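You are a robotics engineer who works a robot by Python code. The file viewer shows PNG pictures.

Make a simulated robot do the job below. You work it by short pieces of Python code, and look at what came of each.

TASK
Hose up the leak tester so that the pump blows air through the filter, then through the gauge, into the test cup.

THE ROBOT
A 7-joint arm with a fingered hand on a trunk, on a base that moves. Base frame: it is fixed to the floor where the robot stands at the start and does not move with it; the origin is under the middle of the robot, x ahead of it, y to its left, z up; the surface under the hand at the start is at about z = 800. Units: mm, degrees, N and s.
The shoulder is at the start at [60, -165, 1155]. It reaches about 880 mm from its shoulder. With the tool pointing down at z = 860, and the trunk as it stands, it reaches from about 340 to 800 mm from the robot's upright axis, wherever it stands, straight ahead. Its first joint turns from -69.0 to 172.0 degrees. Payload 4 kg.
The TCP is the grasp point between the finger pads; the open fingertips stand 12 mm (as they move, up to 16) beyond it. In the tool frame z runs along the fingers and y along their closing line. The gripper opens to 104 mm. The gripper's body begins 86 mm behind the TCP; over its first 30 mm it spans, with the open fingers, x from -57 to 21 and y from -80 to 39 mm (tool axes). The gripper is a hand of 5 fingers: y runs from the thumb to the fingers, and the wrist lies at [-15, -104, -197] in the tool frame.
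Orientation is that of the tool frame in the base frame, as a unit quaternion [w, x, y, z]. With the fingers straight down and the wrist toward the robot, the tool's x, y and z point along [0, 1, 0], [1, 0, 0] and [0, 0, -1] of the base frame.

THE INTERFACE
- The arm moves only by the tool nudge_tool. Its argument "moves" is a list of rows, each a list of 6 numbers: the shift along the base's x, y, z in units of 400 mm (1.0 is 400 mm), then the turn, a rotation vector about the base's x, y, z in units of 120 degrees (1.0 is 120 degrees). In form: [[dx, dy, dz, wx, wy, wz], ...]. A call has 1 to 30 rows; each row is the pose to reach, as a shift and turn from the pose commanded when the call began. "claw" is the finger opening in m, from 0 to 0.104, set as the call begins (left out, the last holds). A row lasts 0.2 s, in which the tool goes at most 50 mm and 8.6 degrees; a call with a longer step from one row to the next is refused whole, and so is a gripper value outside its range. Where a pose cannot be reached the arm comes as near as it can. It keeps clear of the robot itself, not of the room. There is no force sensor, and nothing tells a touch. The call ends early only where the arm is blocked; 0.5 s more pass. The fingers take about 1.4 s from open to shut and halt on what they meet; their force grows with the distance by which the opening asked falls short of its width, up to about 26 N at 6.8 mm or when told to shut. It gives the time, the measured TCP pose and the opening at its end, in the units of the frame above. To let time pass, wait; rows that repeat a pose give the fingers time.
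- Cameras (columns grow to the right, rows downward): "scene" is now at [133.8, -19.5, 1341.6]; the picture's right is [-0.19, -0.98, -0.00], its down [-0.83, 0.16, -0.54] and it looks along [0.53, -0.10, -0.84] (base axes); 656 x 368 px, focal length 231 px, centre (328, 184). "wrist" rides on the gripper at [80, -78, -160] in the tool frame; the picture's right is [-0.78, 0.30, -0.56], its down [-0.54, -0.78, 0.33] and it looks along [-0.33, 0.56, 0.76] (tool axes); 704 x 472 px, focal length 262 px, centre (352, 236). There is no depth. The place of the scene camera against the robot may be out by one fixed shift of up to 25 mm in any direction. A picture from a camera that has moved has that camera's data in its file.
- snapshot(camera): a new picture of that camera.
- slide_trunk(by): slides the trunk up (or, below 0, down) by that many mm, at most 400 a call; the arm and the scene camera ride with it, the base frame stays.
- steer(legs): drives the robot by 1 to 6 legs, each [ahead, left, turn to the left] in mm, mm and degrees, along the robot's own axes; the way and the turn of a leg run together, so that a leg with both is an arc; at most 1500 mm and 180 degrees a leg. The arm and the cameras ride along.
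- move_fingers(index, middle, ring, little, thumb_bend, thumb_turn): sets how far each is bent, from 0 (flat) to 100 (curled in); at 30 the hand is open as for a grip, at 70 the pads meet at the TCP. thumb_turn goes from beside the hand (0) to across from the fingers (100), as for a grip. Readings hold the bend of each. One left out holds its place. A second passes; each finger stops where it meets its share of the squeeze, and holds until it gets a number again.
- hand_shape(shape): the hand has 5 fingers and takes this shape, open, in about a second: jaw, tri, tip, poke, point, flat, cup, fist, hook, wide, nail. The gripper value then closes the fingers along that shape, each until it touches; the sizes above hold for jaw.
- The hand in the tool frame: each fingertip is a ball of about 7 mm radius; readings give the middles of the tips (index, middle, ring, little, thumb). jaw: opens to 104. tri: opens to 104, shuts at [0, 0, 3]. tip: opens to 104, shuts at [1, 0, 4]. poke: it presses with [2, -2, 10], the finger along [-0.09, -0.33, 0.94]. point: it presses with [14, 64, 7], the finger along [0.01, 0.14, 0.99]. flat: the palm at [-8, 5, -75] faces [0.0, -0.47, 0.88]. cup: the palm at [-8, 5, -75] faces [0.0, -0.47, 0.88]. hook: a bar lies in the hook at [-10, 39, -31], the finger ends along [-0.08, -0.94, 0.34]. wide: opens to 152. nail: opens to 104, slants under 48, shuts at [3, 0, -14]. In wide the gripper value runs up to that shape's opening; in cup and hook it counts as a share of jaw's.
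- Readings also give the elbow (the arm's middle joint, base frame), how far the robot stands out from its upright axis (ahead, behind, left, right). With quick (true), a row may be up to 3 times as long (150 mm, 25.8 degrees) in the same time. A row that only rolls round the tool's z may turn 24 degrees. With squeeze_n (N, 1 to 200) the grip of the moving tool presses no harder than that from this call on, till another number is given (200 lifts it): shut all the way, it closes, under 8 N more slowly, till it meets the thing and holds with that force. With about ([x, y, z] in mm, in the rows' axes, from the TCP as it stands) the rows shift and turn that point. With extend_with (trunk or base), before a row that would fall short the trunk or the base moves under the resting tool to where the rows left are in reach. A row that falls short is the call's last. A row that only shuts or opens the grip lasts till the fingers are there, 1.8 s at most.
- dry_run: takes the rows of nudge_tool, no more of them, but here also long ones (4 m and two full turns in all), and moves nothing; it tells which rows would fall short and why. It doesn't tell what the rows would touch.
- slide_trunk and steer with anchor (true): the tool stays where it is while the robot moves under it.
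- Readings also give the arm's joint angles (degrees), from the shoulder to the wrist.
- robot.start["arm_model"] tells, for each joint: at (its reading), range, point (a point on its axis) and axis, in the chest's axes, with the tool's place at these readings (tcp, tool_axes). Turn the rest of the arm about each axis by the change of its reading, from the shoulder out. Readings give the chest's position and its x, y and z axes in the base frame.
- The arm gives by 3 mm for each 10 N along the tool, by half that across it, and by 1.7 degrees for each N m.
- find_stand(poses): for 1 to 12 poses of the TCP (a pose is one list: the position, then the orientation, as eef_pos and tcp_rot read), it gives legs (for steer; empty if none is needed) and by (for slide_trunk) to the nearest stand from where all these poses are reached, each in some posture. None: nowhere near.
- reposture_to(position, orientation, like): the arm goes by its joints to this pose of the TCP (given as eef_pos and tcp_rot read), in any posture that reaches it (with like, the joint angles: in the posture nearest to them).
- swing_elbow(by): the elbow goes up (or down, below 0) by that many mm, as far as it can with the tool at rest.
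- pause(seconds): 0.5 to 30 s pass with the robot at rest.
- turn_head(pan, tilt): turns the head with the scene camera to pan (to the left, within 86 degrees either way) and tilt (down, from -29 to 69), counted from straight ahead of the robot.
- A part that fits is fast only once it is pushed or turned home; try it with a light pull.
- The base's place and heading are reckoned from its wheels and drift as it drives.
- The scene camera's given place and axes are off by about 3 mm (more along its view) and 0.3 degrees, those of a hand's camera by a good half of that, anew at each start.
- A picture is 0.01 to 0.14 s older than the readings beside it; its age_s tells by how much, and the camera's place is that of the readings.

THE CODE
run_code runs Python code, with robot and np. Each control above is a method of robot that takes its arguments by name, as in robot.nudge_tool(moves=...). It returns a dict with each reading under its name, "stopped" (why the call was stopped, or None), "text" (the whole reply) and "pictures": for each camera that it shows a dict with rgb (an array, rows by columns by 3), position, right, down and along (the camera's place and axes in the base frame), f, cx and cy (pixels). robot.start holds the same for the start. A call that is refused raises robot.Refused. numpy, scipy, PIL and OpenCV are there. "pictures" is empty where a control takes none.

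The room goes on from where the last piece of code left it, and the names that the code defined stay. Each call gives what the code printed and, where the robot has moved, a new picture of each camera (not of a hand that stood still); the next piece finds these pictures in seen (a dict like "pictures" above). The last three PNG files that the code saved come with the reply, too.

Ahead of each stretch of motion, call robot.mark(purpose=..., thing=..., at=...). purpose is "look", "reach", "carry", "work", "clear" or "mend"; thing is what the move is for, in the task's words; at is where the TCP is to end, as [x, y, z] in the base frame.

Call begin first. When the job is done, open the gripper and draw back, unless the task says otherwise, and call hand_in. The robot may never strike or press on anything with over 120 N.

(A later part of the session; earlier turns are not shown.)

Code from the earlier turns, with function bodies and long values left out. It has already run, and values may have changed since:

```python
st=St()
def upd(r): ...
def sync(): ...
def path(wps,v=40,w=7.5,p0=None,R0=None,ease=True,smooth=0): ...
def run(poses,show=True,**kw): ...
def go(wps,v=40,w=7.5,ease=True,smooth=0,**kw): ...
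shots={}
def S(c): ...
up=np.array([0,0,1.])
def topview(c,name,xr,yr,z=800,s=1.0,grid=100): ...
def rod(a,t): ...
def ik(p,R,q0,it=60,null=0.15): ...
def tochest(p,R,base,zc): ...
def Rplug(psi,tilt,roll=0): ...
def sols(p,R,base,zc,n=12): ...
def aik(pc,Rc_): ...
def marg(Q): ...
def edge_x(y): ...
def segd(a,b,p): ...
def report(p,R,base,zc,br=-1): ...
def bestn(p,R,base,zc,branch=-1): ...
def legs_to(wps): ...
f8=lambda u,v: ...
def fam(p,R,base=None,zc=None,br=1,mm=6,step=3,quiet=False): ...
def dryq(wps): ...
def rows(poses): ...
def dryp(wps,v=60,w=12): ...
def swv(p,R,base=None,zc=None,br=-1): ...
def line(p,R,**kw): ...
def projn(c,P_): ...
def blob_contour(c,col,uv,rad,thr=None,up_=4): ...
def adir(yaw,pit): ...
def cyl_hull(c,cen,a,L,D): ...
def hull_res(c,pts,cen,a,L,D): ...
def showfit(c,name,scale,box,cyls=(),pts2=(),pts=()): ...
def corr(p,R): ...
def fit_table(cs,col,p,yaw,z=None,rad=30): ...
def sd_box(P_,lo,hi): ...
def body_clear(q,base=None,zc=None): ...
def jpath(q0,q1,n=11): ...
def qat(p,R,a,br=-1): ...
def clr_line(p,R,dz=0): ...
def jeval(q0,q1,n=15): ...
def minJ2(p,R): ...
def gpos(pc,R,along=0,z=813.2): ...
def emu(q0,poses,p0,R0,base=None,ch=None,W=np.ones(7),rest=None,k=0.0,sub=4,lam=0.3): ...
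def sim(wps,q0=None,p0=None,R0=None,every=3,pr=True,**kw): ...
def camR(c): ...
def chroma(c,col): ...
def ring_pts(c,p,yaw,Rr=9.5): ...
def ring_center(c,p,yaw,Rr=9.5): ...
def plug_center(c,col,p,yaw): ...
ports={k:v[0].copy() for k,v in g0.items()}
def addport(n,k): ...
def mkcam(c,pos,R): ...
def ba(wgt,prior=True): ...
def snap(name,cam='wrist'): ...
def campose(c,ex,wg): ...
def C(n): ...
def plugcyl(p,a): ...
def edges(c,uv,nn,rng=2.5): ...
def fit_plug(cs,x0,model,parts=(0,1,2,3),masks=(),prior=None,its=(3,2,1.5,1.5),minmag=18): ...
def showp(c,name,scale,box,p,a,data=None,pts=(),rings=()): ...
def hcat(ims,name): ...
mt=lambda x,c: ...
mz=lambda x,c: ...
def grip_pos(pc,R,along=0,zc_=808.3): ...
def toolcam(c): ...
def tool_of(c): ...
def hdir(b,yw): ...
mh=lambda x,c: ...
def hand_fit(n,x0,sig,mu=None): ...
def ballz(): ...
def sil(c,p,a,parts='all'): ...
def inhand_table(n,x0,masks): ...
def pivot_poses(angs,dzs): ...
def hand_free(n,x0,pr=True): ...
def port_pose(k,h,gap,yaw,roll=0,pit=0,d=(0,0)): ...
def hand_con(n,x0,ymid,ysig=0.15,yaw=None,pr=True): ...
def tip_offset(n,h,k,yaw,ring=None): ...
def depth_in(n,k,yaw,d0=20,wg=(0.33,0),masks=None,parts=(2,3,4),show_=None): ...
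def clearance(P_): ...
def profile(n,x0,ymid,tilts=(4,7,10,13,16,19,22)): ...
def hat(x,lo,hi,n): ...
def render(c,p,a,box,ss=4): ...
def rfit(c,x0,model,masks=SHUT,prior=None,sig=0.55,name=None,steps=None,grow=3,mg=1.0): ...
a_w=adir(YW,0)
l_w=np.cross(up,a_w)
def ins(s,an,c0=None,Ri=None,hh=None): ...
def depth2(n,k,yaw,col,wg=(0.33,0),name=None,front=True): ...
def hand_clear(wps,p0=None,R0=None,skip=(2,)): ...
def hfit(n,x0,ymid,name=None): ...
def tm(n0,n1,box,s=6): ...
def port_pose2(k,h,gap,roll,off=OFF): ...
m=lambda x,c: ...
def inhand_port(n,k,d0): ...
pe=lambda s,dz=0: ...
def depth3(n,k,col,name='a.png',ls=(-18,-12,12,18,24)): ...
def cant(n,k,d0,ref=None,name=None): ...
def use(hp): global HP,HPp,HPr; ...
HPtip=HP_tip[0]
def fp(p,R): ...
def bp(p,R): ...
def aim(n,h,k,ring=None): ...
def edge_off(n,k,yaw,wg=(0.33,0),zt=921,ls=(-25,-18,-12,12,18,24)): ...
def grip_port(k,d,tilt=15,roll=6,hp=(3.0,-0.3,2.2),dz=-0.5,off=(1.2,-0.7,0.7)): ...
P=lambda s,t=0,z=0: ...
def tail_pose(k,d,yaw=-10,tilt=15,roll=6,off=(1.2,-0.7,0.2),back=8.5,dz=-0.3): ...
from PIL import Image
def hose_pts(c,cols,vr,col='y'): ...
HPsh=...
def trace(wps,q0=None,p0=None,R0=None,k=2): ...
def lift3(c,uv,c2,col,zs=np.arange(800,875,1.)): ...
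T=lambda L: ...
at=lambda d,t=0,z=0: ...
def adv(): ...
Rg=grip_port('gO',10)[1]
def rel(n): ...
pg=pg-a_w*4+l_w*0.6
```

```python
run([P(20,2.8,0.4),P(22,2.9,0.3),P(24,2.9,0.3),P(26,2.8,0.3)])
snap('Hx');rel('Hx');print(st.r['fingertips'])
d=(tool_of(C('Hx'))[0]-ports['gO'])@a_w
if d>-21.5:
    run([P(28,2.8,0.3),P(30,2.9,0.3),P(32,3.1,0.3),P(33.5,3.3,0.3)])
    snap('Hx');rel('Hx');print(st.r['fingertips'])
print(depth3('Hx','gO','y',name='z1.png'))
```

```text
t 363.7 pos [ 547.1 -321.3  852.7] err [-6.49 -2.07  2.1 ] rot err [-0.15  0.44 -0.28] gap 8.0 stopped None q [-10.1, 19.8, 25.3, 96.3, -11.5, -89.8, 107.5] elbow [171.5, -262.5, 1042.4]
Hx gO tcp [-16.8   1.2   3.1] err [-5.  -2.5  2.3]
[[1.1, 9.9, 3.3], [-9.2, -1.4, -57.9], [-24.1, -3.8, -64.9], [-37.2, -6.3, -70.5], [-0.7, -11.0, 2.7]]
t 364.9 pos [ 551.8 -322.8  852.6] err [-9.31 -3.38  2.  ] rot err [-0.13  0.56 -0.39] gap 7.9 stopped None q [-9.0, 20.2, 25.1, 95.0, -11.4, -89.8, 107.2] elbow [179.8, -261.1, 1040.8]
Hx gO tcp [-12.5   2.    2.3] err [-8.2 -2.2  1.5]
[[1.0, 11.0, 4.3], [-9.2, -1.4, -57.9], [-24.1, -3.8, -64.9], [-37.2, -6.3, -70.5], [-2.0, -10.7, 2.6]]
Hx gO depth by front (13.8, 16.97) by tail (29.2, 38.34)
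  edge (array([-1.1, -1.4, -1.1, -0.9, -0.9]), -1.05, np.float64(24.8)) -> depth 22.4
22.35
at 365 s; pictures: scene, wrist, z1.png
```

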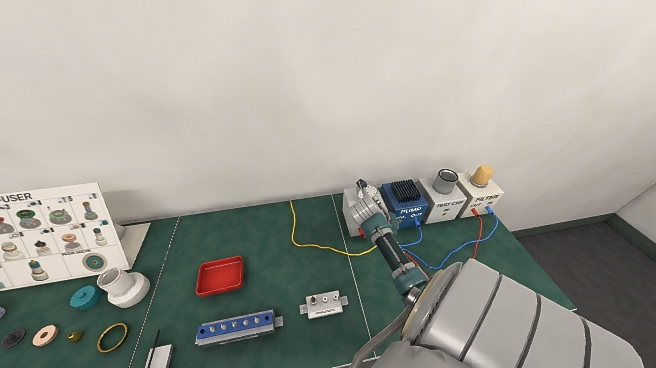

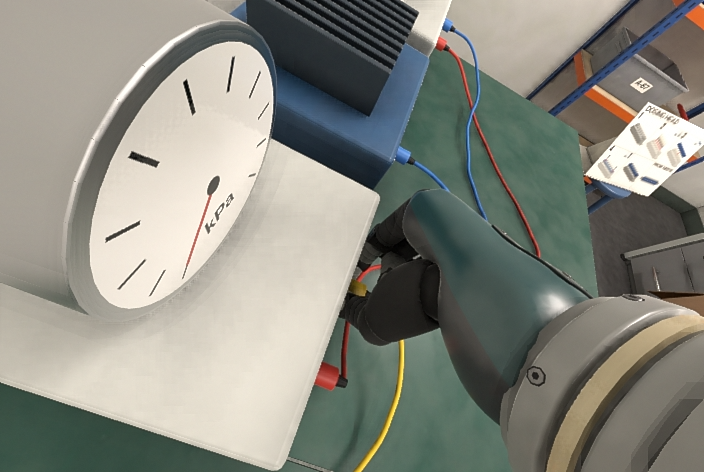

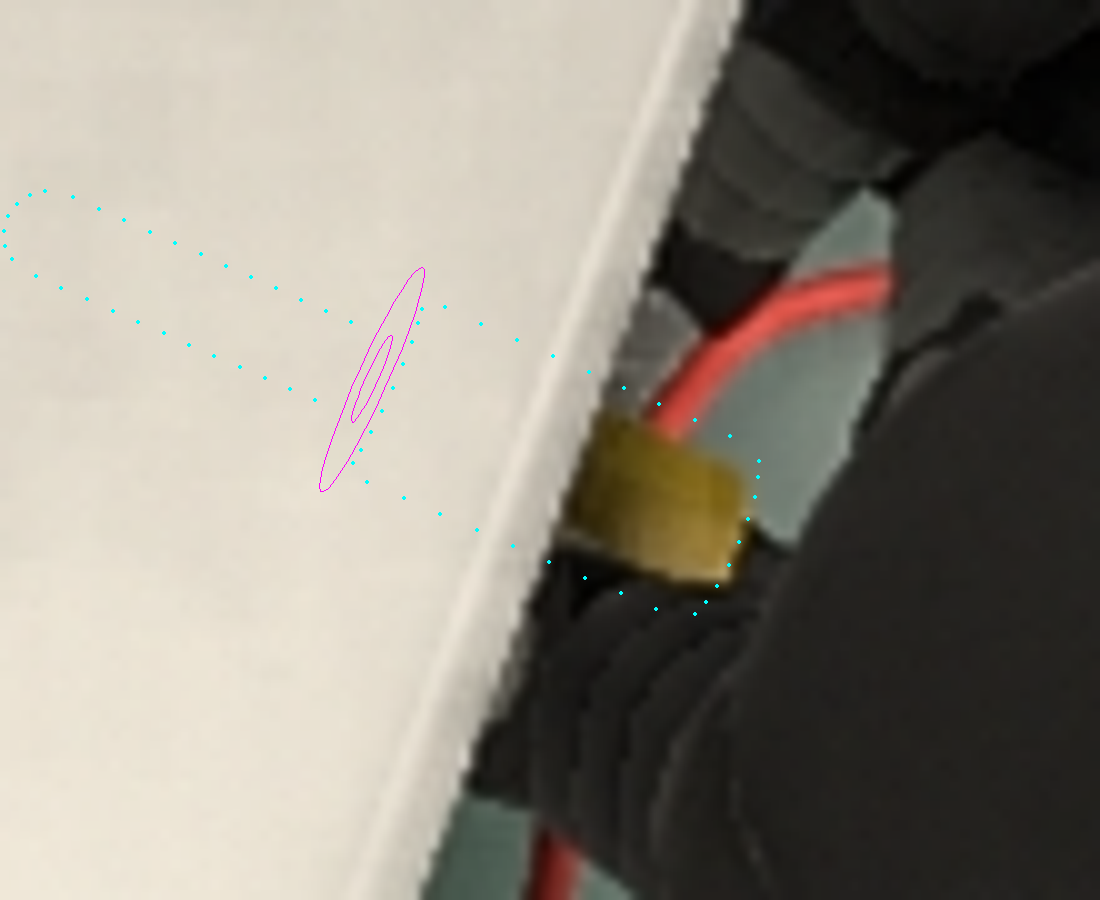

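```python
robot.mark(purpose='clear',thing='yellow hose plug in gauge OUT',at=[480,-285,900])
run([P(29,2,0.3),P(25,0.6,0.3)])
run([(st.p,st.R)]*2,claw=0.022)
wps=[(P(14,0.6,22)[0],Rg),([505,-310,895],Rplug(15,15,4)),([478,-290,895],Rplug(50,15,0))]
sim(wps);hand_clear(wps)
go(wps,v=30,smooth=1)
snap('Ia');snap('Ias','scene')
Image.fromarray(C('Ia')['rgb']).resize((1408,944),Image.BICUBIC).save('z1.png')
Image.fromarray(shots['Ias']['rgb']).crop((270,170,470,290)).resize((1400,840),Image.BICUBIC).save('z2.png')
```

```text
t 365.6 pos [ 551.5 -322.9  852.7] err [-0.89 -1.58  2.1 ] rot err [-0.08  0.08 -0.05] gap 7.3 stopped None q [-10.0, 19.8, 25.5, 96.2, -11.5, -89.3, 107.4] elbow [174.3, -265.4, 1041.0]
t 367.3 pos [ 551.2 -321.2  852. ] err [-1.19  0.12  1.4 ] rot err [ 0.   -0.16  0.07] gap 23.5 stopped None q [-10.0, 19.7, 25.4, 96.3, -11.5, -89.1, 107.4] elbow [172.0, -260.0, 1040.1]
10 rows; end [-45  28  27 119   7 -57  79] min margin 21 joint 1 row 10 arm clear 94 body 10 [1, 0] min|J6| 57 maxJ2 28
hand clear: boxes 4 (part (10, 55, -45) at [ 549 -321  856]); tops 18 (part (80, -78, -160) at [ 549 -321  856])
t 370.3 pos [ 476.2 -289.4  894.6] err [-1.8  0.6 -0.4] rot err [-0.02  0.04 -0.12] gap 23.7 stopped None q [-44.7, 28.3, 26.5, 119.6, 6.5, -57.6, 79.1] elbow [59.2, -380.3, 1134.7]
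at 370 s; pictures: scene, wrist, z1.png, z2.png
```

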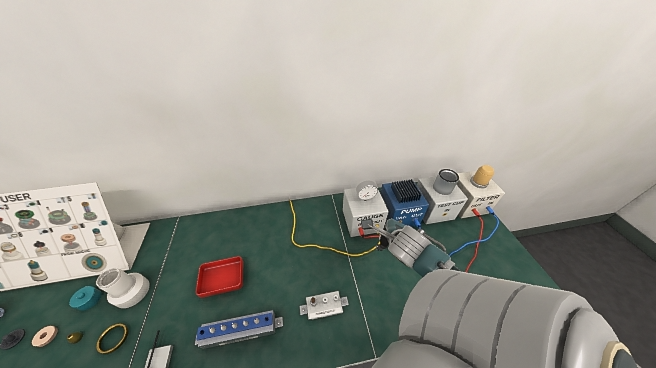

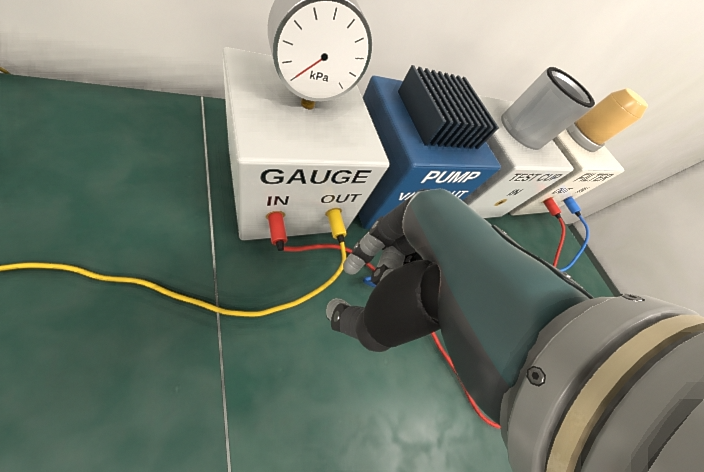

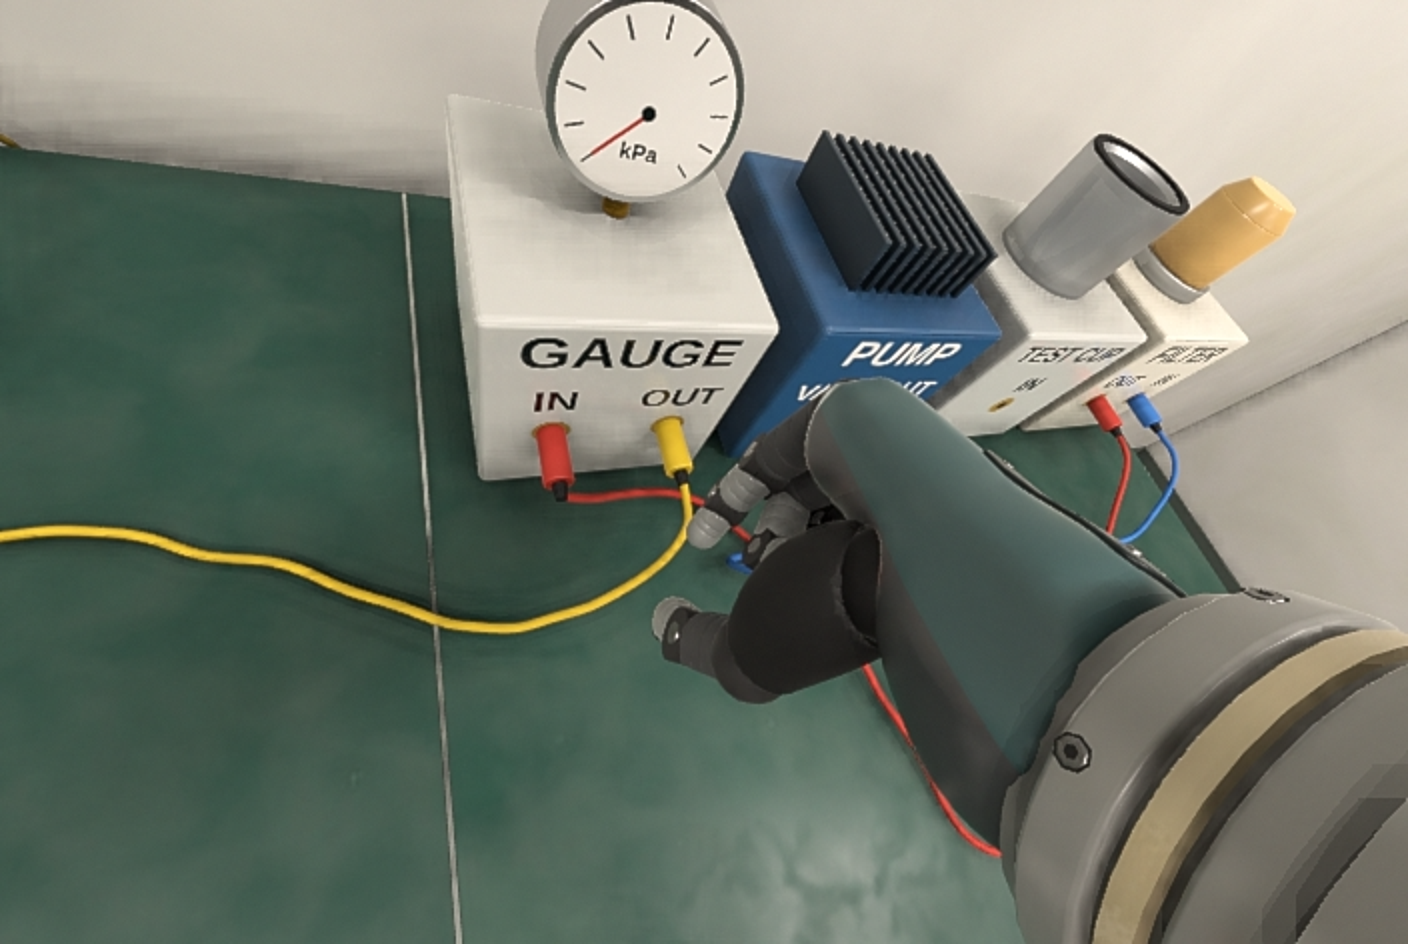

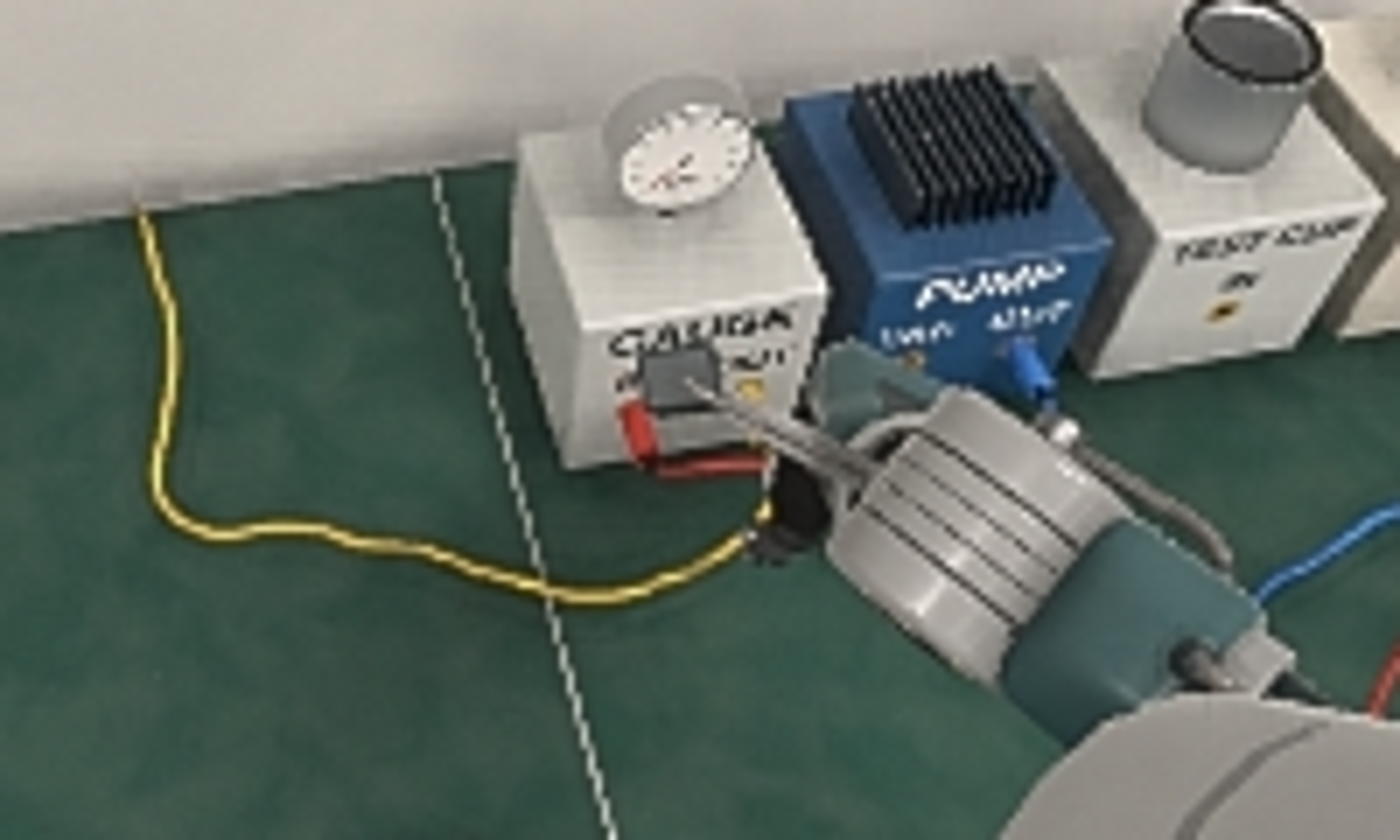

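```python
c=C('Ia')
uv=[(u/2,v/2) for u,v in [(686,495),(688,520),(678,548),(650,573),(620,592),(585,608),(545,621),(500,628),(460,626),(420,615),(370,596),(300,568),(200,553),(80,531)]]
A=lift3(c,uv,C('Hx'),'y',np.arange(798,870,.5));B=lift3(c,uv,S(shots['Ias']),'y',np.arange(798,870,.5))
print(np.round(np.c_[A,B],1))
topview(S(shots['Ias']),'z1.png',(400,880),(-400,100),z=803,s=2,grid=50)
for ps in (70,85,100,115):
    print(ps,clr_line(np.array([490,-280,820.]),Rplug(ps,12,0)))
```

```text
[[ 532.9 -331.2  826.    89.4  517.6 -310.9  867.5   27.7]
 [ 525.9 -338.   802.5   88.4  505.1 -306.5  869.5   11.4]
 [ 496.2 -301.   861.     5.1  498.9 -305.5  850.5   46.2]
 [ 494.  -293.1  837.5  146.   496.1 -296.4  828.    29.3]
 [ 490.2 -277.7  833.5  147.   490.1 -277.6  834.    61.5]
 [ 488.3 -261.   830.5  147.4  490.1 -263.   821.    52.7]
 [ 488.9 -243.7  825.   151.5  488.6 -243.4  827.    58.4]
 [ 492.9 -225.4  819.   152.3  494.3 -225.8  812.    66.1]
 [ 499.8 -210.1  814.   155.5  501.2 -210.   807.5   61.8]
 [ 513.4 -194.7  798.     0.   509.3 -195.7  814.    62.3]
 [ 528.1 -176.5  798.     0.   526.1 -177.3  804.5   53.8]
 [ 548.6 -151.9  798.     0.   546.9 -152.8  802.5   54.6]
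 [ 564.9 -117.9  798.     0.   564.9 -117.9  798.    64.5]
 [ 584.6  -80.7  798.     0.   584.6  -80.7  798.    61.2]]
70  -45:m9/c151 -30:m8/c157 -15:m9/c158 0:m13/c157 15:m18/c157 30:m27/c157 45:m34/c157 60:m29/c156 75:m25/c156
85  -45:m14/c143 -30:m13/c147 -15:m14/c147 0:m16/c147 15:m22/c148 30:m27/c148 45:m37/c148 60:m31/c149 75:m25/c149
100  -45:m19/c131 -30:m18/c131 -15:m19/c131 0:m21/c131 15:m26/c131 30:m31/c131 45:m38/c132 60:m33/c132 75:m25/c132
115  -45:m17/c110 -30:m18/c110 -15:m23/c110 0:m26/c110 15:m31/c110 30:m36/c110 45:m41/c111 60:m35/c111 75:m28/c111
at 370 s; pictures: z1.png
```

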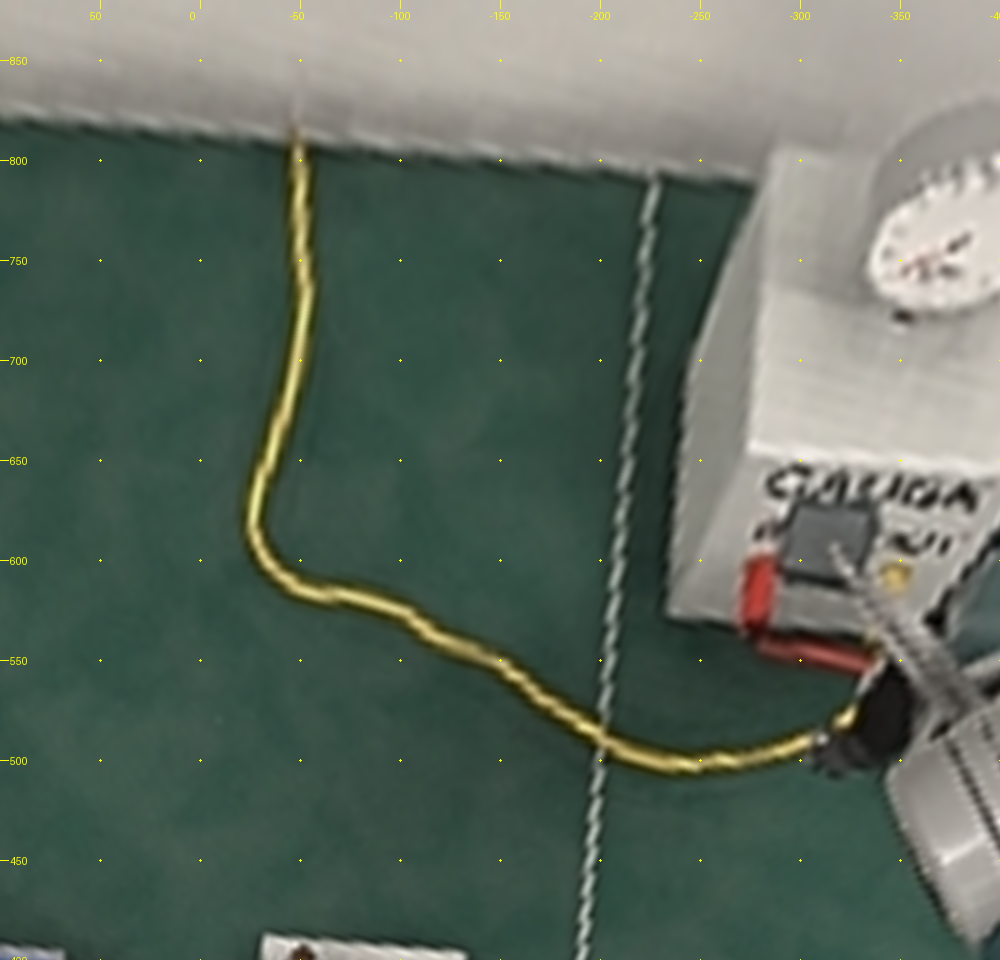

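```python
CP=np.array([0.5,-1.0,3.6])
cpz=lambda p,R:(np.array(p,float)-R.apply(CP)-[-1.0,0.3,0.8],R)
Rc=Rplug(82,12,-18)
hz=np.array([488.7,-250,827.]);zt=Rc.apply([0,0,1])
cg=hz+zt*11
print(cg)
use(HPtip)
w1=[cpz(cg-zt*40,Rc),cpz(cg,Rc)]
q,p,R=sim(w1);hand_clear(w1,skip=())
# distance of hand model to the red plug and yellow plug
def dist_seg(P_,a,b):
    t=np.clip((P_-a)@(b-a)/((b-a)@(b-a)),0,1);return np.linalg.norm(P_-a-t[:,None]*(b-a),axis=1)
HP2=HPtip+[((-10,45,-48),11),((-27,40,-52),11),((-43,32,-58),10)]
Pp=np.array([p for p,r in HP2],float);rr=np.array([r for p,r in HP2])
for k in('gI','gO'):
    print(k,min((dist_seg(p+R.apply(Pp),ports[k],ports[k]-a_w*36)-rr-7).min() for p,R in path(w1,v=8,w=2)))
use(HPsh)
w2=[cpz([500,-210,817],Rplug(66,13,-14)),cpz([546,-152,817],Rplug(56,15,-8)),cpz([580,-85,817],Rplug(52,17,-5)),cpz([612,-42,817],Rplug(36,20,-3)),cpz([680,-42,817],Rplug(16,24,-3)),cpz([785,-50,819],Rplug(8,28,-3))]
q,p,R=sim(w2,q,p,R);hand_clear(w2,*w1[-1])
w3=[cpz([803,-50,850],Rplug(8,32,-3)),cpz([806,-50,1150],Rplug(8,40,-3))]
p0,R0=p,R
q,p,R=sim(w3,q,p,R);hand_clear(w3,p0,R0)
```

```text
[ 492.31 -248.2   816.77]
7 rows; end [-41  24  17 101 -15 -16  68] min margin 18 joint 1 row 4 arm clear 115 body 2 [1, 2] min|J6| 16 maxJ2 28
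hand clear: boxes 28 (part (10, 55, -45) at [ 493 -250  820]); bench 2 (part (0, -20, 3) at [ 493 -250  820])
gI -0.8368993115267536
gO 18.017421010685922
15 rows; end [ 56   8  13   2 -66 -54 146] min margin 0 joint 4 row 15 arm clear 77 body 3 [1, 2] min|J6| 21 maxJ2 22
hand clear: boxes 22 (part (-35, 30, -60) at [ 544 -154  820]); wall 21 (part (4, 25, -15) at [784 -51 821])
10 rows; end [ -66  -23 -147    2 -164 -115  172] min margin 0 joint 4 row 1 arm clear 94 body -13 [0, 3] min|J6| 54 maxJ2 9
hand clear: wall 1 (part (1, 5, 4) at [ 804  -52 1152])
at 370 s; pictures: none, as the robot has not moved
```

```python
Rc=Rplug(76,12,-14);zt=Rc.apply([0,0,1])
hz=np.array([489.2,-242,824.6]);cg=hz+zt*9.5;print(cg)
HP2=[((0,17,3),8),((0,-17,3),9),((4,32,-15),10),((10,49,-45),12),((12,46,-75),14),((-10,42,-48),11),((-27,38,-52),11),((-43,30,-58),10)]
Pp=np.array([p for p,r in HP2],float);rr=np.array([r for p,r in HP2])
pc_,_=cpz(cg,Rc)
for dz in (0,10,20,40):
    print(dz,np.round(dist_seg(pc_+[0,0,dz]+Rc.apply(Pp),ports['gI'],ports['gI']-a_w*28)-rr-7),np.round(dist_seg(pc_+[0,0,dz]+Rc.apply(Pp),ports['gI']-a_w*28,ports['gI']-a_w*36)-rr-4))
top=pc_+[0,0,70]
q,p,R=sim([(top,Rc)])
old=list(st.r['chest position']);st.r['chest position']=[old[0],old[1],old[2]-70]
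w2=[cpz([500,-210,817],Rplug(64,14,-10)),cpz([546,-152,817],Rplug(54,16,-6)),cpz([580,-85,817],Rplug(50,18,-4)),cpz([612,-42,817],Rplug(38,21,-3)),cpz([680,-42,817],Rplug(26,26,-4)),cpz([785,-50,819],Rplug(22,30,-6))]
q,p,R=sim(w2,q,pc_,Rc);hand_clear(w2,pc_,Rc)
w3=[cpz([803,-50,850],Rplug(20,34,-10)),cpz([806,-50,1150],Rplug(20,50,-10))]
p0,R0=p,R
trace(w3,q,p,R)
q,p,R=sim(w3,q,p,R);hand_clear(w3,p0,R0)
st.r['chest position']=old
```

```text
[ 491.86 -240.63  815.58]
0 [32. 63. 11. 12. 39. 17. 28. 46.] [30. 60.  8. 12. 39. 14. 26. 44.]
10 [27. 59. 10. 21. 48. 24. 34. 50.] [24. 55.  6. 21. 48. 23. 32. 49.]
20 [23. 56. 12. 30. 57. 32. 40. 56.] [19. 51.  9. 31. 58. 31. 39. 54.]
40 [23. 53. 24. 49. 76. 50. 56. 69.] [19. 49. 23. 50. 77. 50. 56. 68.]
5 rows; end [-47  30  19 117  -7 -35  71] min margin 19 joint 1 row 5 arm clear 190 body 44 [2, 0] min|J6| 35 maxJ2 30
13 rows; end [ 31   9   5  56 -42 -64 110] min margin 22 joint 1 row 1 arm clear 56 body 3 [1, 2] min|J6| 40 maxJ2 28
hand clear: boxes 20 (part (10, 43, -45) at [ 518 -190  820]); wall 15 (part (10, 43, -45) at [784 -52 821])
[794 -52 839] [ 32   9   4  56 -45 -64 113]
[802 -52 911] [ 31   9   4  67 -45 -69 108]
[803 -52 986] [ 32  10   5  78 -42 -73 102]
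[ 804  -52 1060] [ 35  10   5  86 -41 -77  96]
[ 804  -52 1135] [ 39  11   5  90 -39 -81  92]
10 rows; end [ 40  11   5  91 -39 -81  91] min margin 32 joint 2 row 1 arm clear 79 body -3 [0, 3] min|J6| 64 maxJ2 11
hand clear: wall -1 (part (1, 5, 4) at [ 804  -52 1151])
at 370 s; pictures: none, as the robot has not moved
```

```python
robot.mark(purpose='mend',thing='yellow hose, to lift its plug out from behind the bench',at=list(np.round(pc_)))
go([(top,Rc)],claw=0.018)
snap('Ib');c=C('Ib')
showp(c,'z1.png',4,(200,180,500,400),None,None,pts=[hz,[488.3,-261,830.5],[492.9,-225.4,819],[499.8,-210,814]])
print(np.round(lift3(C('Ia'),[(u/2,v/2) for u,v in [(585,608),(545,621),(500,628),(460,626)]],c,'y',np.arange(805,850,.5)),1))
```

```text
t 371.8 pos [ 491.5 -241.3  889.8] err [-1.2   0.86  1.46] rot err [-0.2   0.04 -0.17] gap 16.3 stopped None q [-46.7, 29.8, 19.1, 117.2, -7.3, -35.6, 70.4] elbow [54.3, -385.4, 1142.9]
[[ 490.2 -263.1  820.5    8.3]
 [ 488.2 -243.2  829.   161.8]
 [ 492.9 -225.4  819.   160.9]
 [ 499.6 -210.1  814.5  159.6]]
at 372 s; pictures: scene, wrist, z1.png
```

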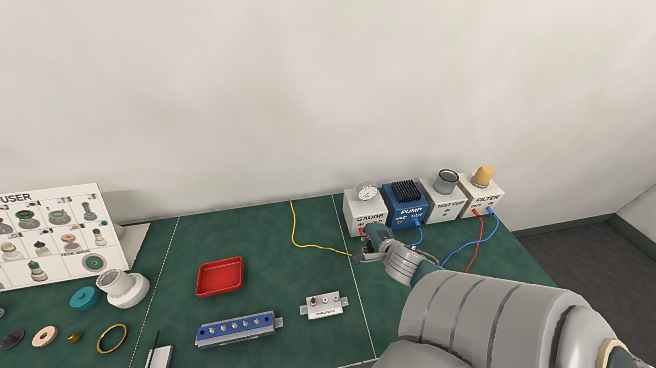

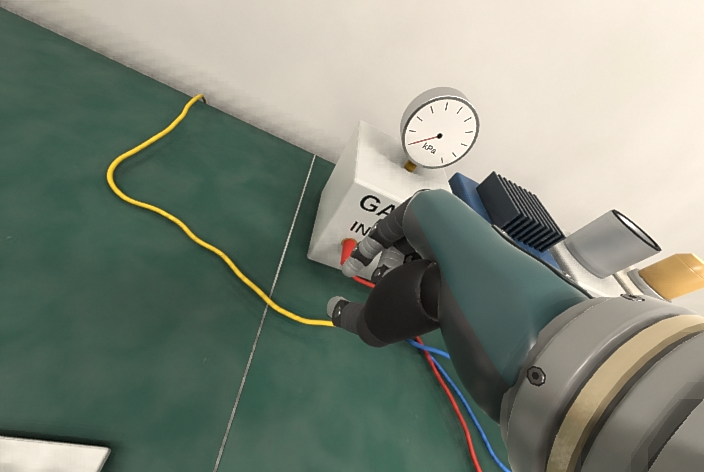

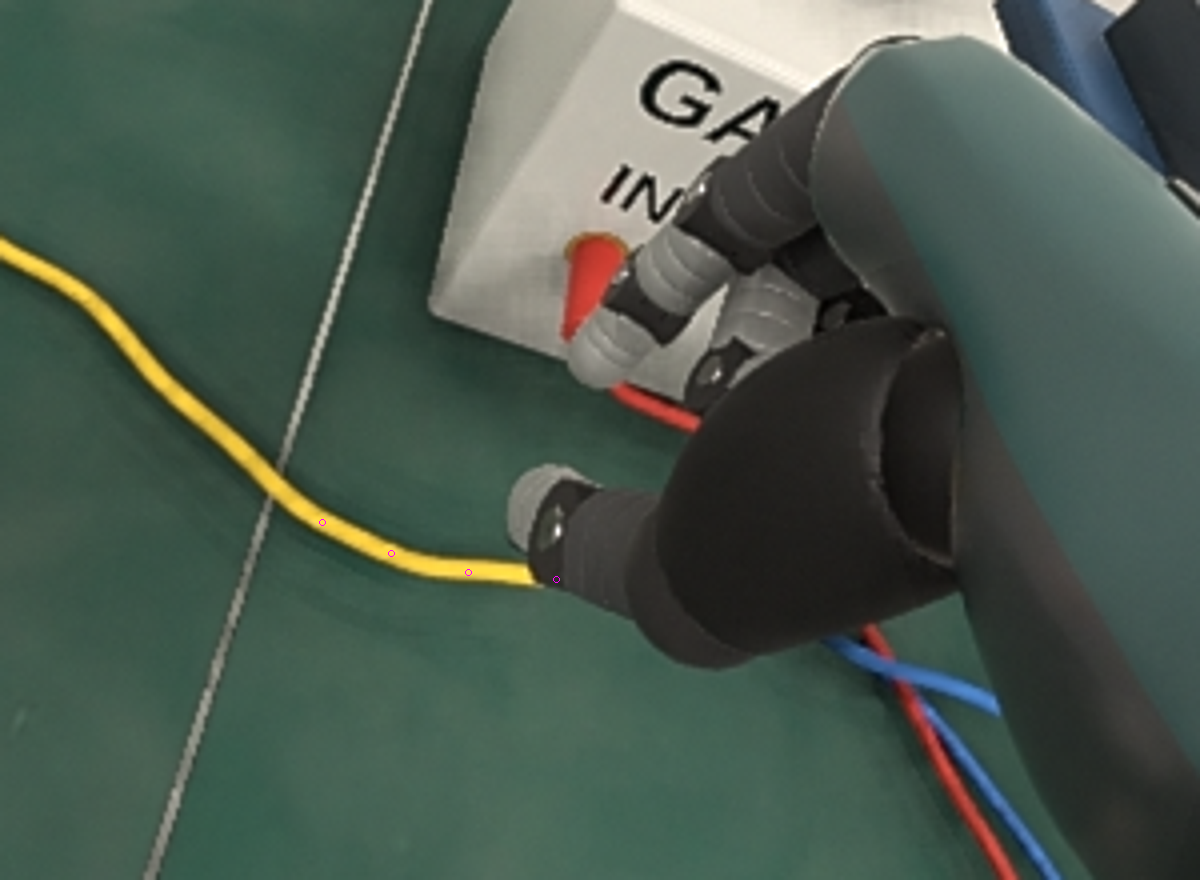

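```python
r=robot.slide_trunk(by=-70);upd(r);sync();print(st.p,r['chest position'],r['stopped'])
snap('Ic');c=C('Ic')
print([st.mp+st.mR.apply(st.r['fingertips'][i]) for i in (0,4)])
showp(c,'z1.png',6,(250,220,450,350),None,None,pts=[hz,[488.3,-261,830.5],[492.9,-225.4,819],[499.8,-210,814]])
```

```text
[ 491.8 -241.3  820.4] [15.7, -26.5, 1285.9] None
[array([ 507.9 , -243.87,  820.55]), array([ 476.97, -237.83,  813.28])]
at 373 s; pictures: scene, wrist, z1.png
```

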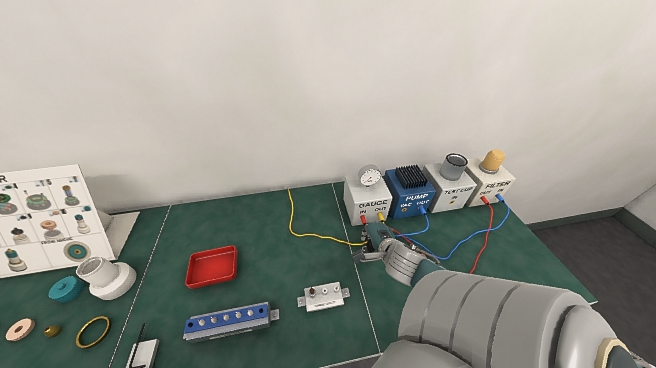

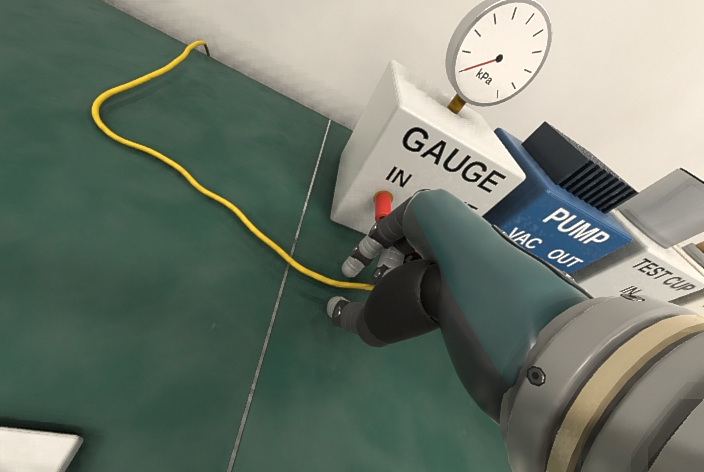

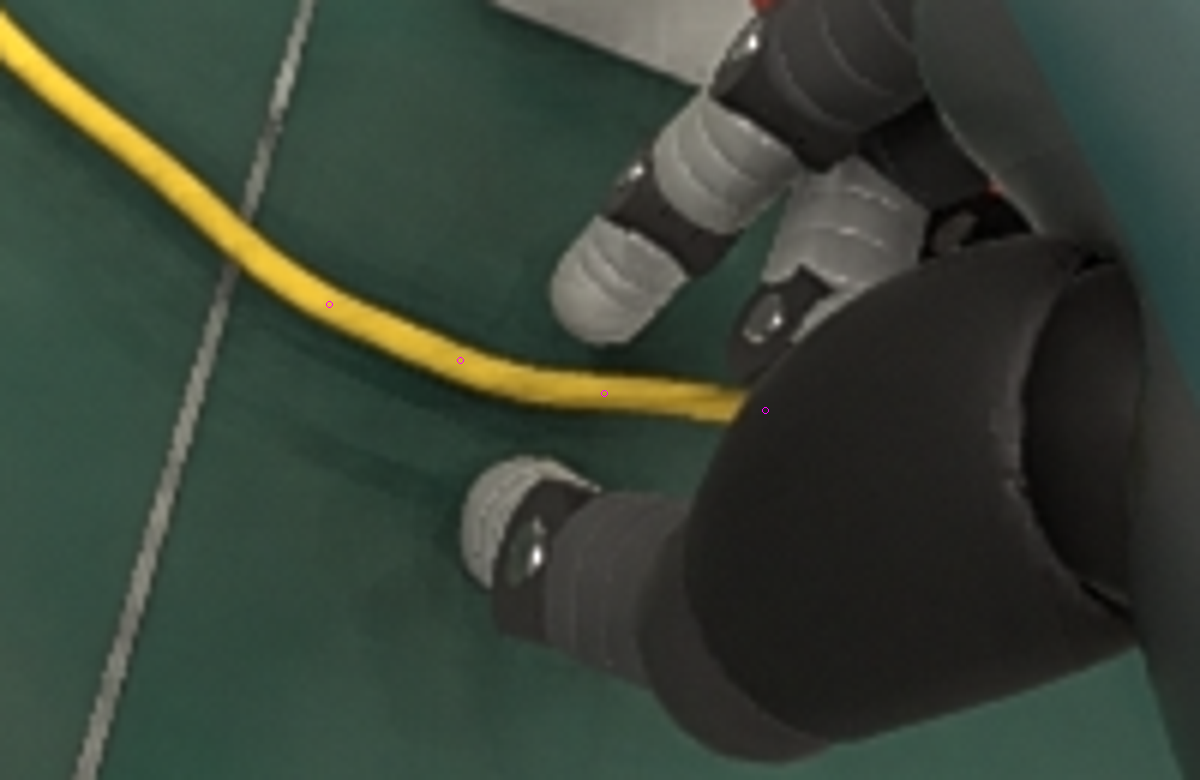

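```python
cb,cc=C('Ib'),C('Ic')
hcat([showp(cb,None,8,(130,80,220,160),None,None),showp(cc,None,8,(130,25,220,105),None,None)],'z1.png')
hpc=hose_pts(cc,range(130,205,5),(34,100))
snap('Ics','scene')
for c2 in (C('Ib'),S(shots['Ics']),S(shots['Ias']),C('Ia')):
    print(np.round(lift3(cc,hpc[:,:2],c2,'y',np.arange(795,850,.5)),1).tolist())
print(cc['position'],cb['position'])
```

```text
[[650.6, -33.4, 813.0, 157.4], [654.5, -35.6, 814.5, 152.0], [660.5, -36.8, 815.0, 157.1], [667.7, -37.6, 815.0, 154.7], [670.0, -40.9, 818.0, 157.4], [676.6, -42.2, 818.5, 156.4], [679.7, -45.2, 821.0, 150.9], [686.6, -46.7, 822.0, 154.9], [696.1, -47.4, 822.5, 159.0], [703.3, -49.1, 825.0, 156.3], [716.4, -48.8, 825.0, 157.6], [731.0, -48.3, 826.0, 158.6], [747.8, -47.2, 827.5, 151.6], [759.8, -48.2, 828.5, 147.6], [773.9, -48.9, 827.5, 124.4]]
[[645.6, -36.0, 816.0, 65.0], [651.1, -37.2, 816.5, 65.6], [657.0, -38.5, 817.0, 65.6], [663.3, -39.7, 817.5, 66.5], [664.5, -43.3, 821.0, 67.7], [671.0, -44.7, 821.5, 67.0], [677.8, -46.0, 822.0, 65.6], [684.6, -47.5, 823.0, 63.9], [693.0, -48.6, 824.0, 64.6], [700.1, -50.3, 826.5, 63.9], [708.5, -51.6, 828.5, 64.0], [723.9, -50.7, 829.0, 62.9], [739.1, -50.2, 831.0, 63.1], [757.2, -49.1, 829.5, 61.4], [768.5, -50.6, 829.5, 49.2]]
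[[646.4, -35.5, 815.5, 68.2], [652.0, -36.8, 816.0, 69.0], [657.9, -38.1, 816.5, 67.1], [658.8, -41.8, 820.0, 65.7], [664.5, -43.3, 821.0, 66.6], [671.0, -44.7, 821.5, 65.2], [677.8, -46.0, 822.0, 65.2], [685.6, -47.1, 822.5, 65.8], [693.0, -48.6, 824.0, 64.2], [700.1, -50.3, 826.5, 63.2], [708.5, -51.6, 828.5, 63.4], [723.9, -50.7, 829.0, 64.0], [740.4, -49.7, 830.5, 59.6], [758.5, -48.7, 829.0, 62.3], [768.5, -50.6, 829.5, 56.8]]
[[680.3, -18.2, 795.0, 0.0], [687.6, -19.2, 795.0, 0.0], [695.2, -20.1, 795.0, 0.0], [703.4, -21.0, 795.0, 0.0], [712.2, -21.9, 795.0, 0.0], [720.9, -23.0, 795.0, 0.0], [730.1, -24.1, 795.0, 0.0], [740.5, -24.9, 795.0, 0.0], [752.9, -25.2, 795.0, 0.0], [767.8, -24.9, 795.0, 0.0], [783.6, -24.5, 795.0, 0.0], [804.0, -22.9, 795.0, 0.0], [829.0, -20.1, 795.0, 0.0], [846.8, -20.3, 795.0, 0.0], [860.9, -22.2, 795.0, 0.0]]
[ 388.77 -167.26  971.25] [ 389.   -167.01 1040.13]
at 373 s; pictures: z1.png
```

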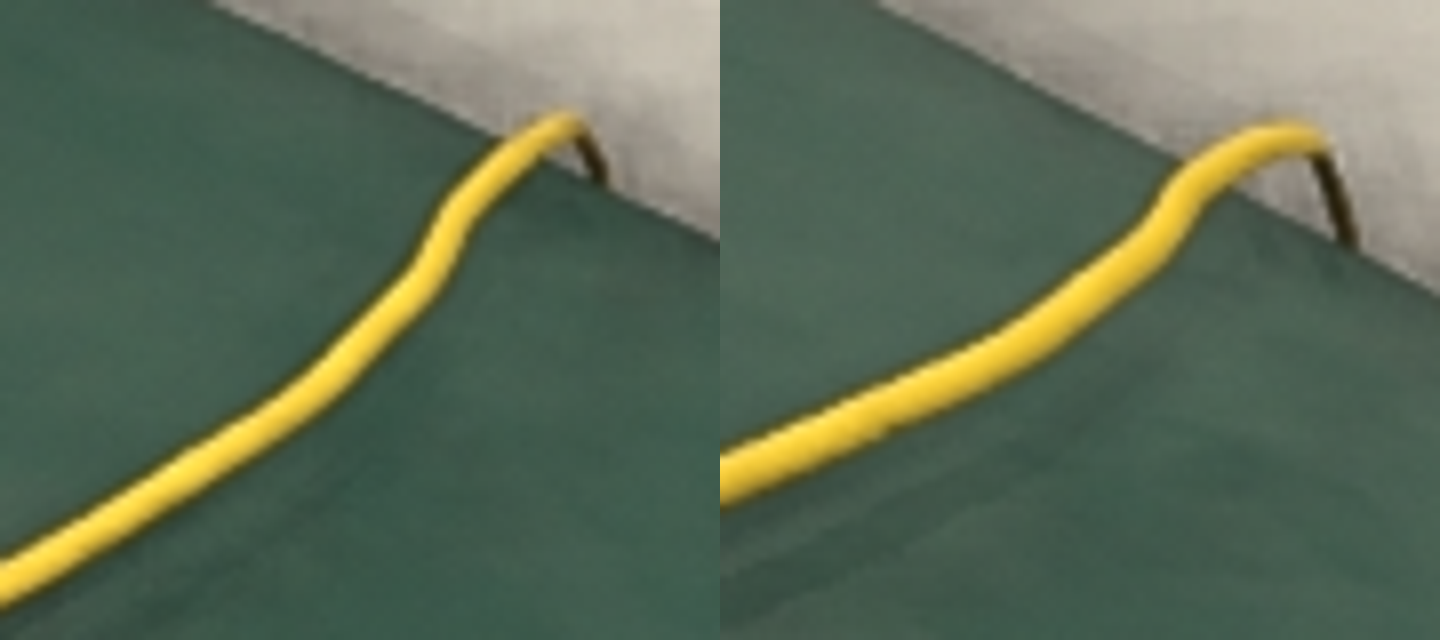

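```python
use(HPsh)
Ra=Rplug(14,27,-3)
hz=np.array([774,-49,828.])
pa,_=cpz(hz-[0,0,1.5],Ra)
w1=[(st.p+[-5,2,28],Rc),([560,-130,865],Rplug(52,18,-6)),([680,-55,868],Rplug(24,25,-3)),(pa+[-14,-3,30],Ra)]
q,p,R=sim(w1);hand_clear(w1)
q,p,R=sim([(pa,Ra)],q,p,R)
w3=[cpz([790,-49,870],Rplug(14,31,-6)),cpz([795,-49,1080],Rplug(16,42,-6))]
q,p,R=sim(w3,q,p,R);hand_clear(w3,pa,Ra)
go(w1,smooth=1.2)
snap('Id');c=C('Id')
showp(c,'z1.png',5,(220,200,460,360),None,None,pts=[hz,[748,-47.5,828],[716,-49,826]])
```

```text
11 rows; end [ 31   8   4  65 -39 -79 109] min margin 17 joint 1 row 1 arm clear 70 body 23 [1, 2] min|J6| 38 maxJ2 31
hand clear: boxes 21 (part (-35, 30, -60) at [ 548 -150  862]); wall 43 (part (4, 25, -15) at [759 -54 859])
1 rows; end [ 34   9   3  54 -40 -74 114] min margin 32 joint 2 row 1 arm clear 89 body 15 [1, 2] min|J6| 74 maxJ2 9
8 rows; end [ 39  12   3  86 -38 -88  97] min margin 27 joint 6 row 8 arm clear 92 body 9 [0, 3] min|J6| 74 maxJ2 12
hand clear: wall 11 (part (1, 5, 4) at [ 794  -51 1082])
t 376.3 pos [759.1 -55.  857. ] err [-0.09 -1.38 -1.73] rot err [-0.15  0.06  0.02] gap 16.3 stopped None q [30.2, 11.4, -2.0, 65.7, -34.4, -81.3, 111.8] elbow [341.0, -108.2, 1009.2]
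at 376 s; pictures: scene, wrist, z1.png
```

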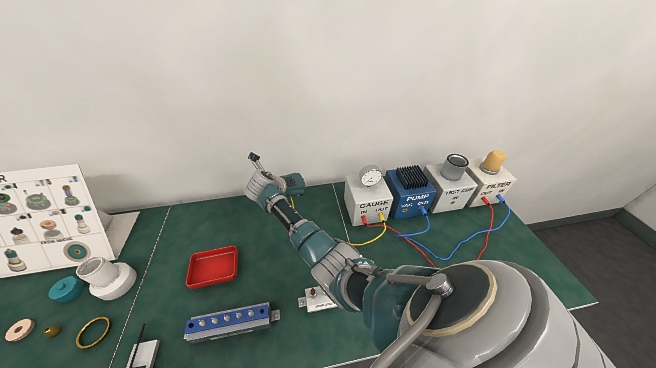

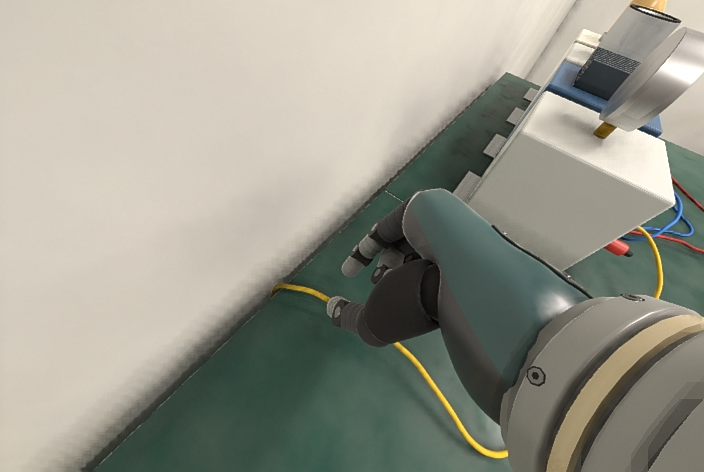

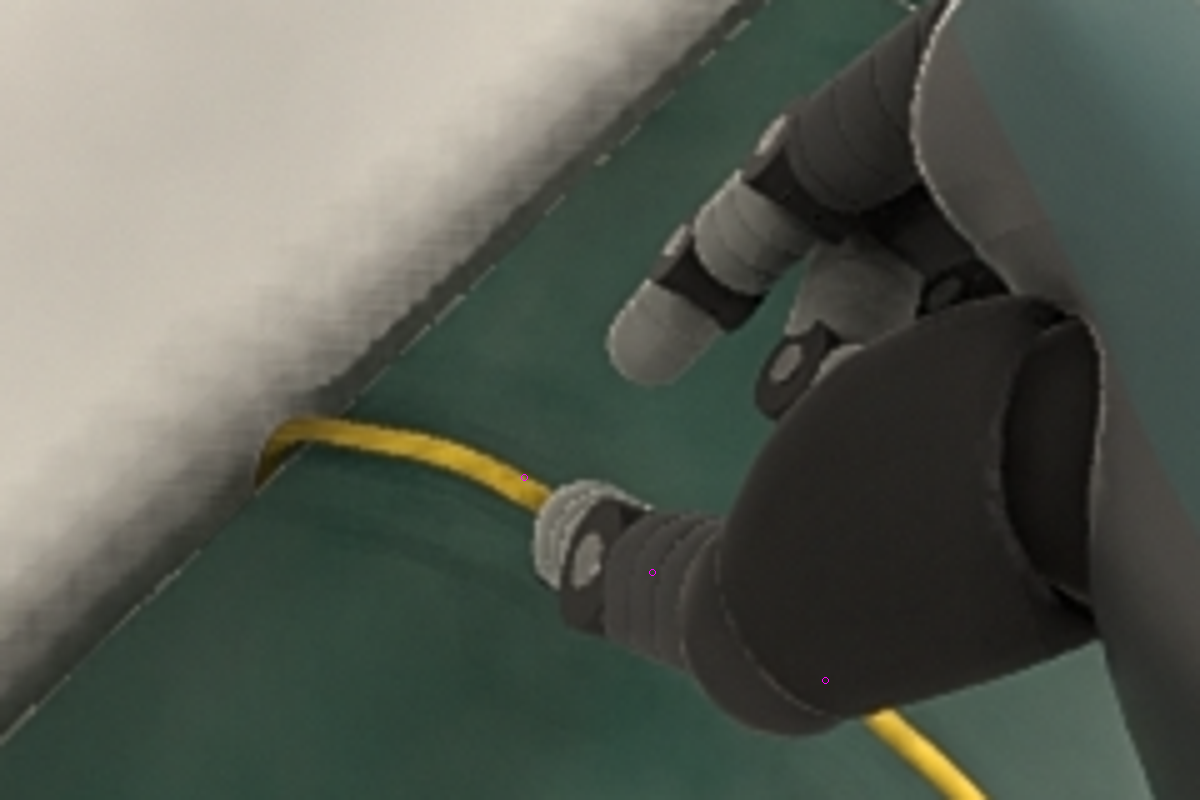

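```python
c=C('Id');hpd=hose_pts(c,range(282,328,4),(276,306))
A=lift3(c,hpd[:,:2],C('Ic'),'y',np.arange(805,840,.25));B=lift3(c,hpd[:,:2],C('Ib'),'y',np.arange(805,840,.25));print(np.round(np.c_[A,B],1))
```

```text
[[812.  -40.5 814.5 105.6 813.1 -41.7 811.   84.5]
 [808.4 -41.6 816.  104.6 809.3 -42.6 813.   86.8]
 [804.8 -42.7 817.2 105.7 805.5 -43.4 815.   91.3]
 [801.3 -43.7 818.5 106.4 801.8 -44.3 816.8  94.3]
 [797.7 -44.7 819.8 107.1 798.  -45.  818.8 100. ]
 [794.3 -45.8 821.  105.4 794.5 -46.  820.5 101.6]
 [790.6 -46.4 822.2 110.7 790.6 -46.4 822.2 106.2]
 [787.  -47.1 823.5 114.4 787.  -47.2 823.2 111.5]
 [783.3 -47.6 824.5 119.  783.3 -47.6 824.5 118.3]
 [779.3 -47.7 825.5 125.  779.2 -47.6 825.8 122.6]
 [775.3 -47.7 826.2 132.6 775.3 -47.7 826.2 128.6]
 [771.5 -47.9 827.2 135.7 771.6 -48.  827.  130. ]]
at 376 s; pictures: none, as the robot has not moved
```

```python
Ra=Rplug(12,26,-3)
hz=np.array([779,-47.7,825.6]);offa=np.array([0,-1.2,-1.0])
pa=hz-[0,0,1.3]-Ra.apply(CP)-offa
go([(pa+[-5,0,10],Ra),(pa,Ra)],v=16)
ft=[st.mp+st.mR.apply(st.r['fingertips'][i]) for i in (0,4)];print(ft,np.mean(ft,0))
dz=hz[2]-1.3-np.mean(ft,0)[2]
if abs(dz)>1.2: pa=pa+[0,0,dz]
run([(pa,Ra)]*3,claw=0,squeeze_n=9)
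snap('Ie');c=C('Ie');print(st.r['fingertips'],[st.mp+st.mR.apply(st.r['fingertips'][i]) for i in (0,4)])
showp(c,'z1.png',6,(250,220,450,350),None,None,pts=[hz])
```

```text
t 377.7 pos [778.7 -48.8 826.5] err [ 1.51 -1.06 -1.86] rot err [-0.15 -0.09  0.12] gap 16.3 stopped None q [36.2, 10.3, -2.6, 51.1, -36.4, -76.5, 117.6] elbow [357.1, -86.4, 1026.5]
[array([784.29, -63.92, 824.05]), array([775.82, -32.75, 822.41])] [780.06 -48.34 823.23]
t 379.2 pos [778.7 -49.2 826.4] err [ 1.51 -1.46 -1.96] rot err [-0.15 -0.09  0.12] gap 0.0 stopped None q [36.2, 10.3, -2.6, 51.1, -36.4, -76.5, 117.6] elbow [357.1, -86.4, 1026.5]
[[1.2, 5.8, 5.0], [-9.0, -3.8, -50.1], [-25.5, -6.8, -59.0], [-36.0, -8.5, -63.9], [-0.2, -6.2, 4.1]] [array([783.16, -54.39, 822.76]), array([779.03, -43.01, 822.29])]
at 379 s; pictures: scene, wrist, z1.png
```

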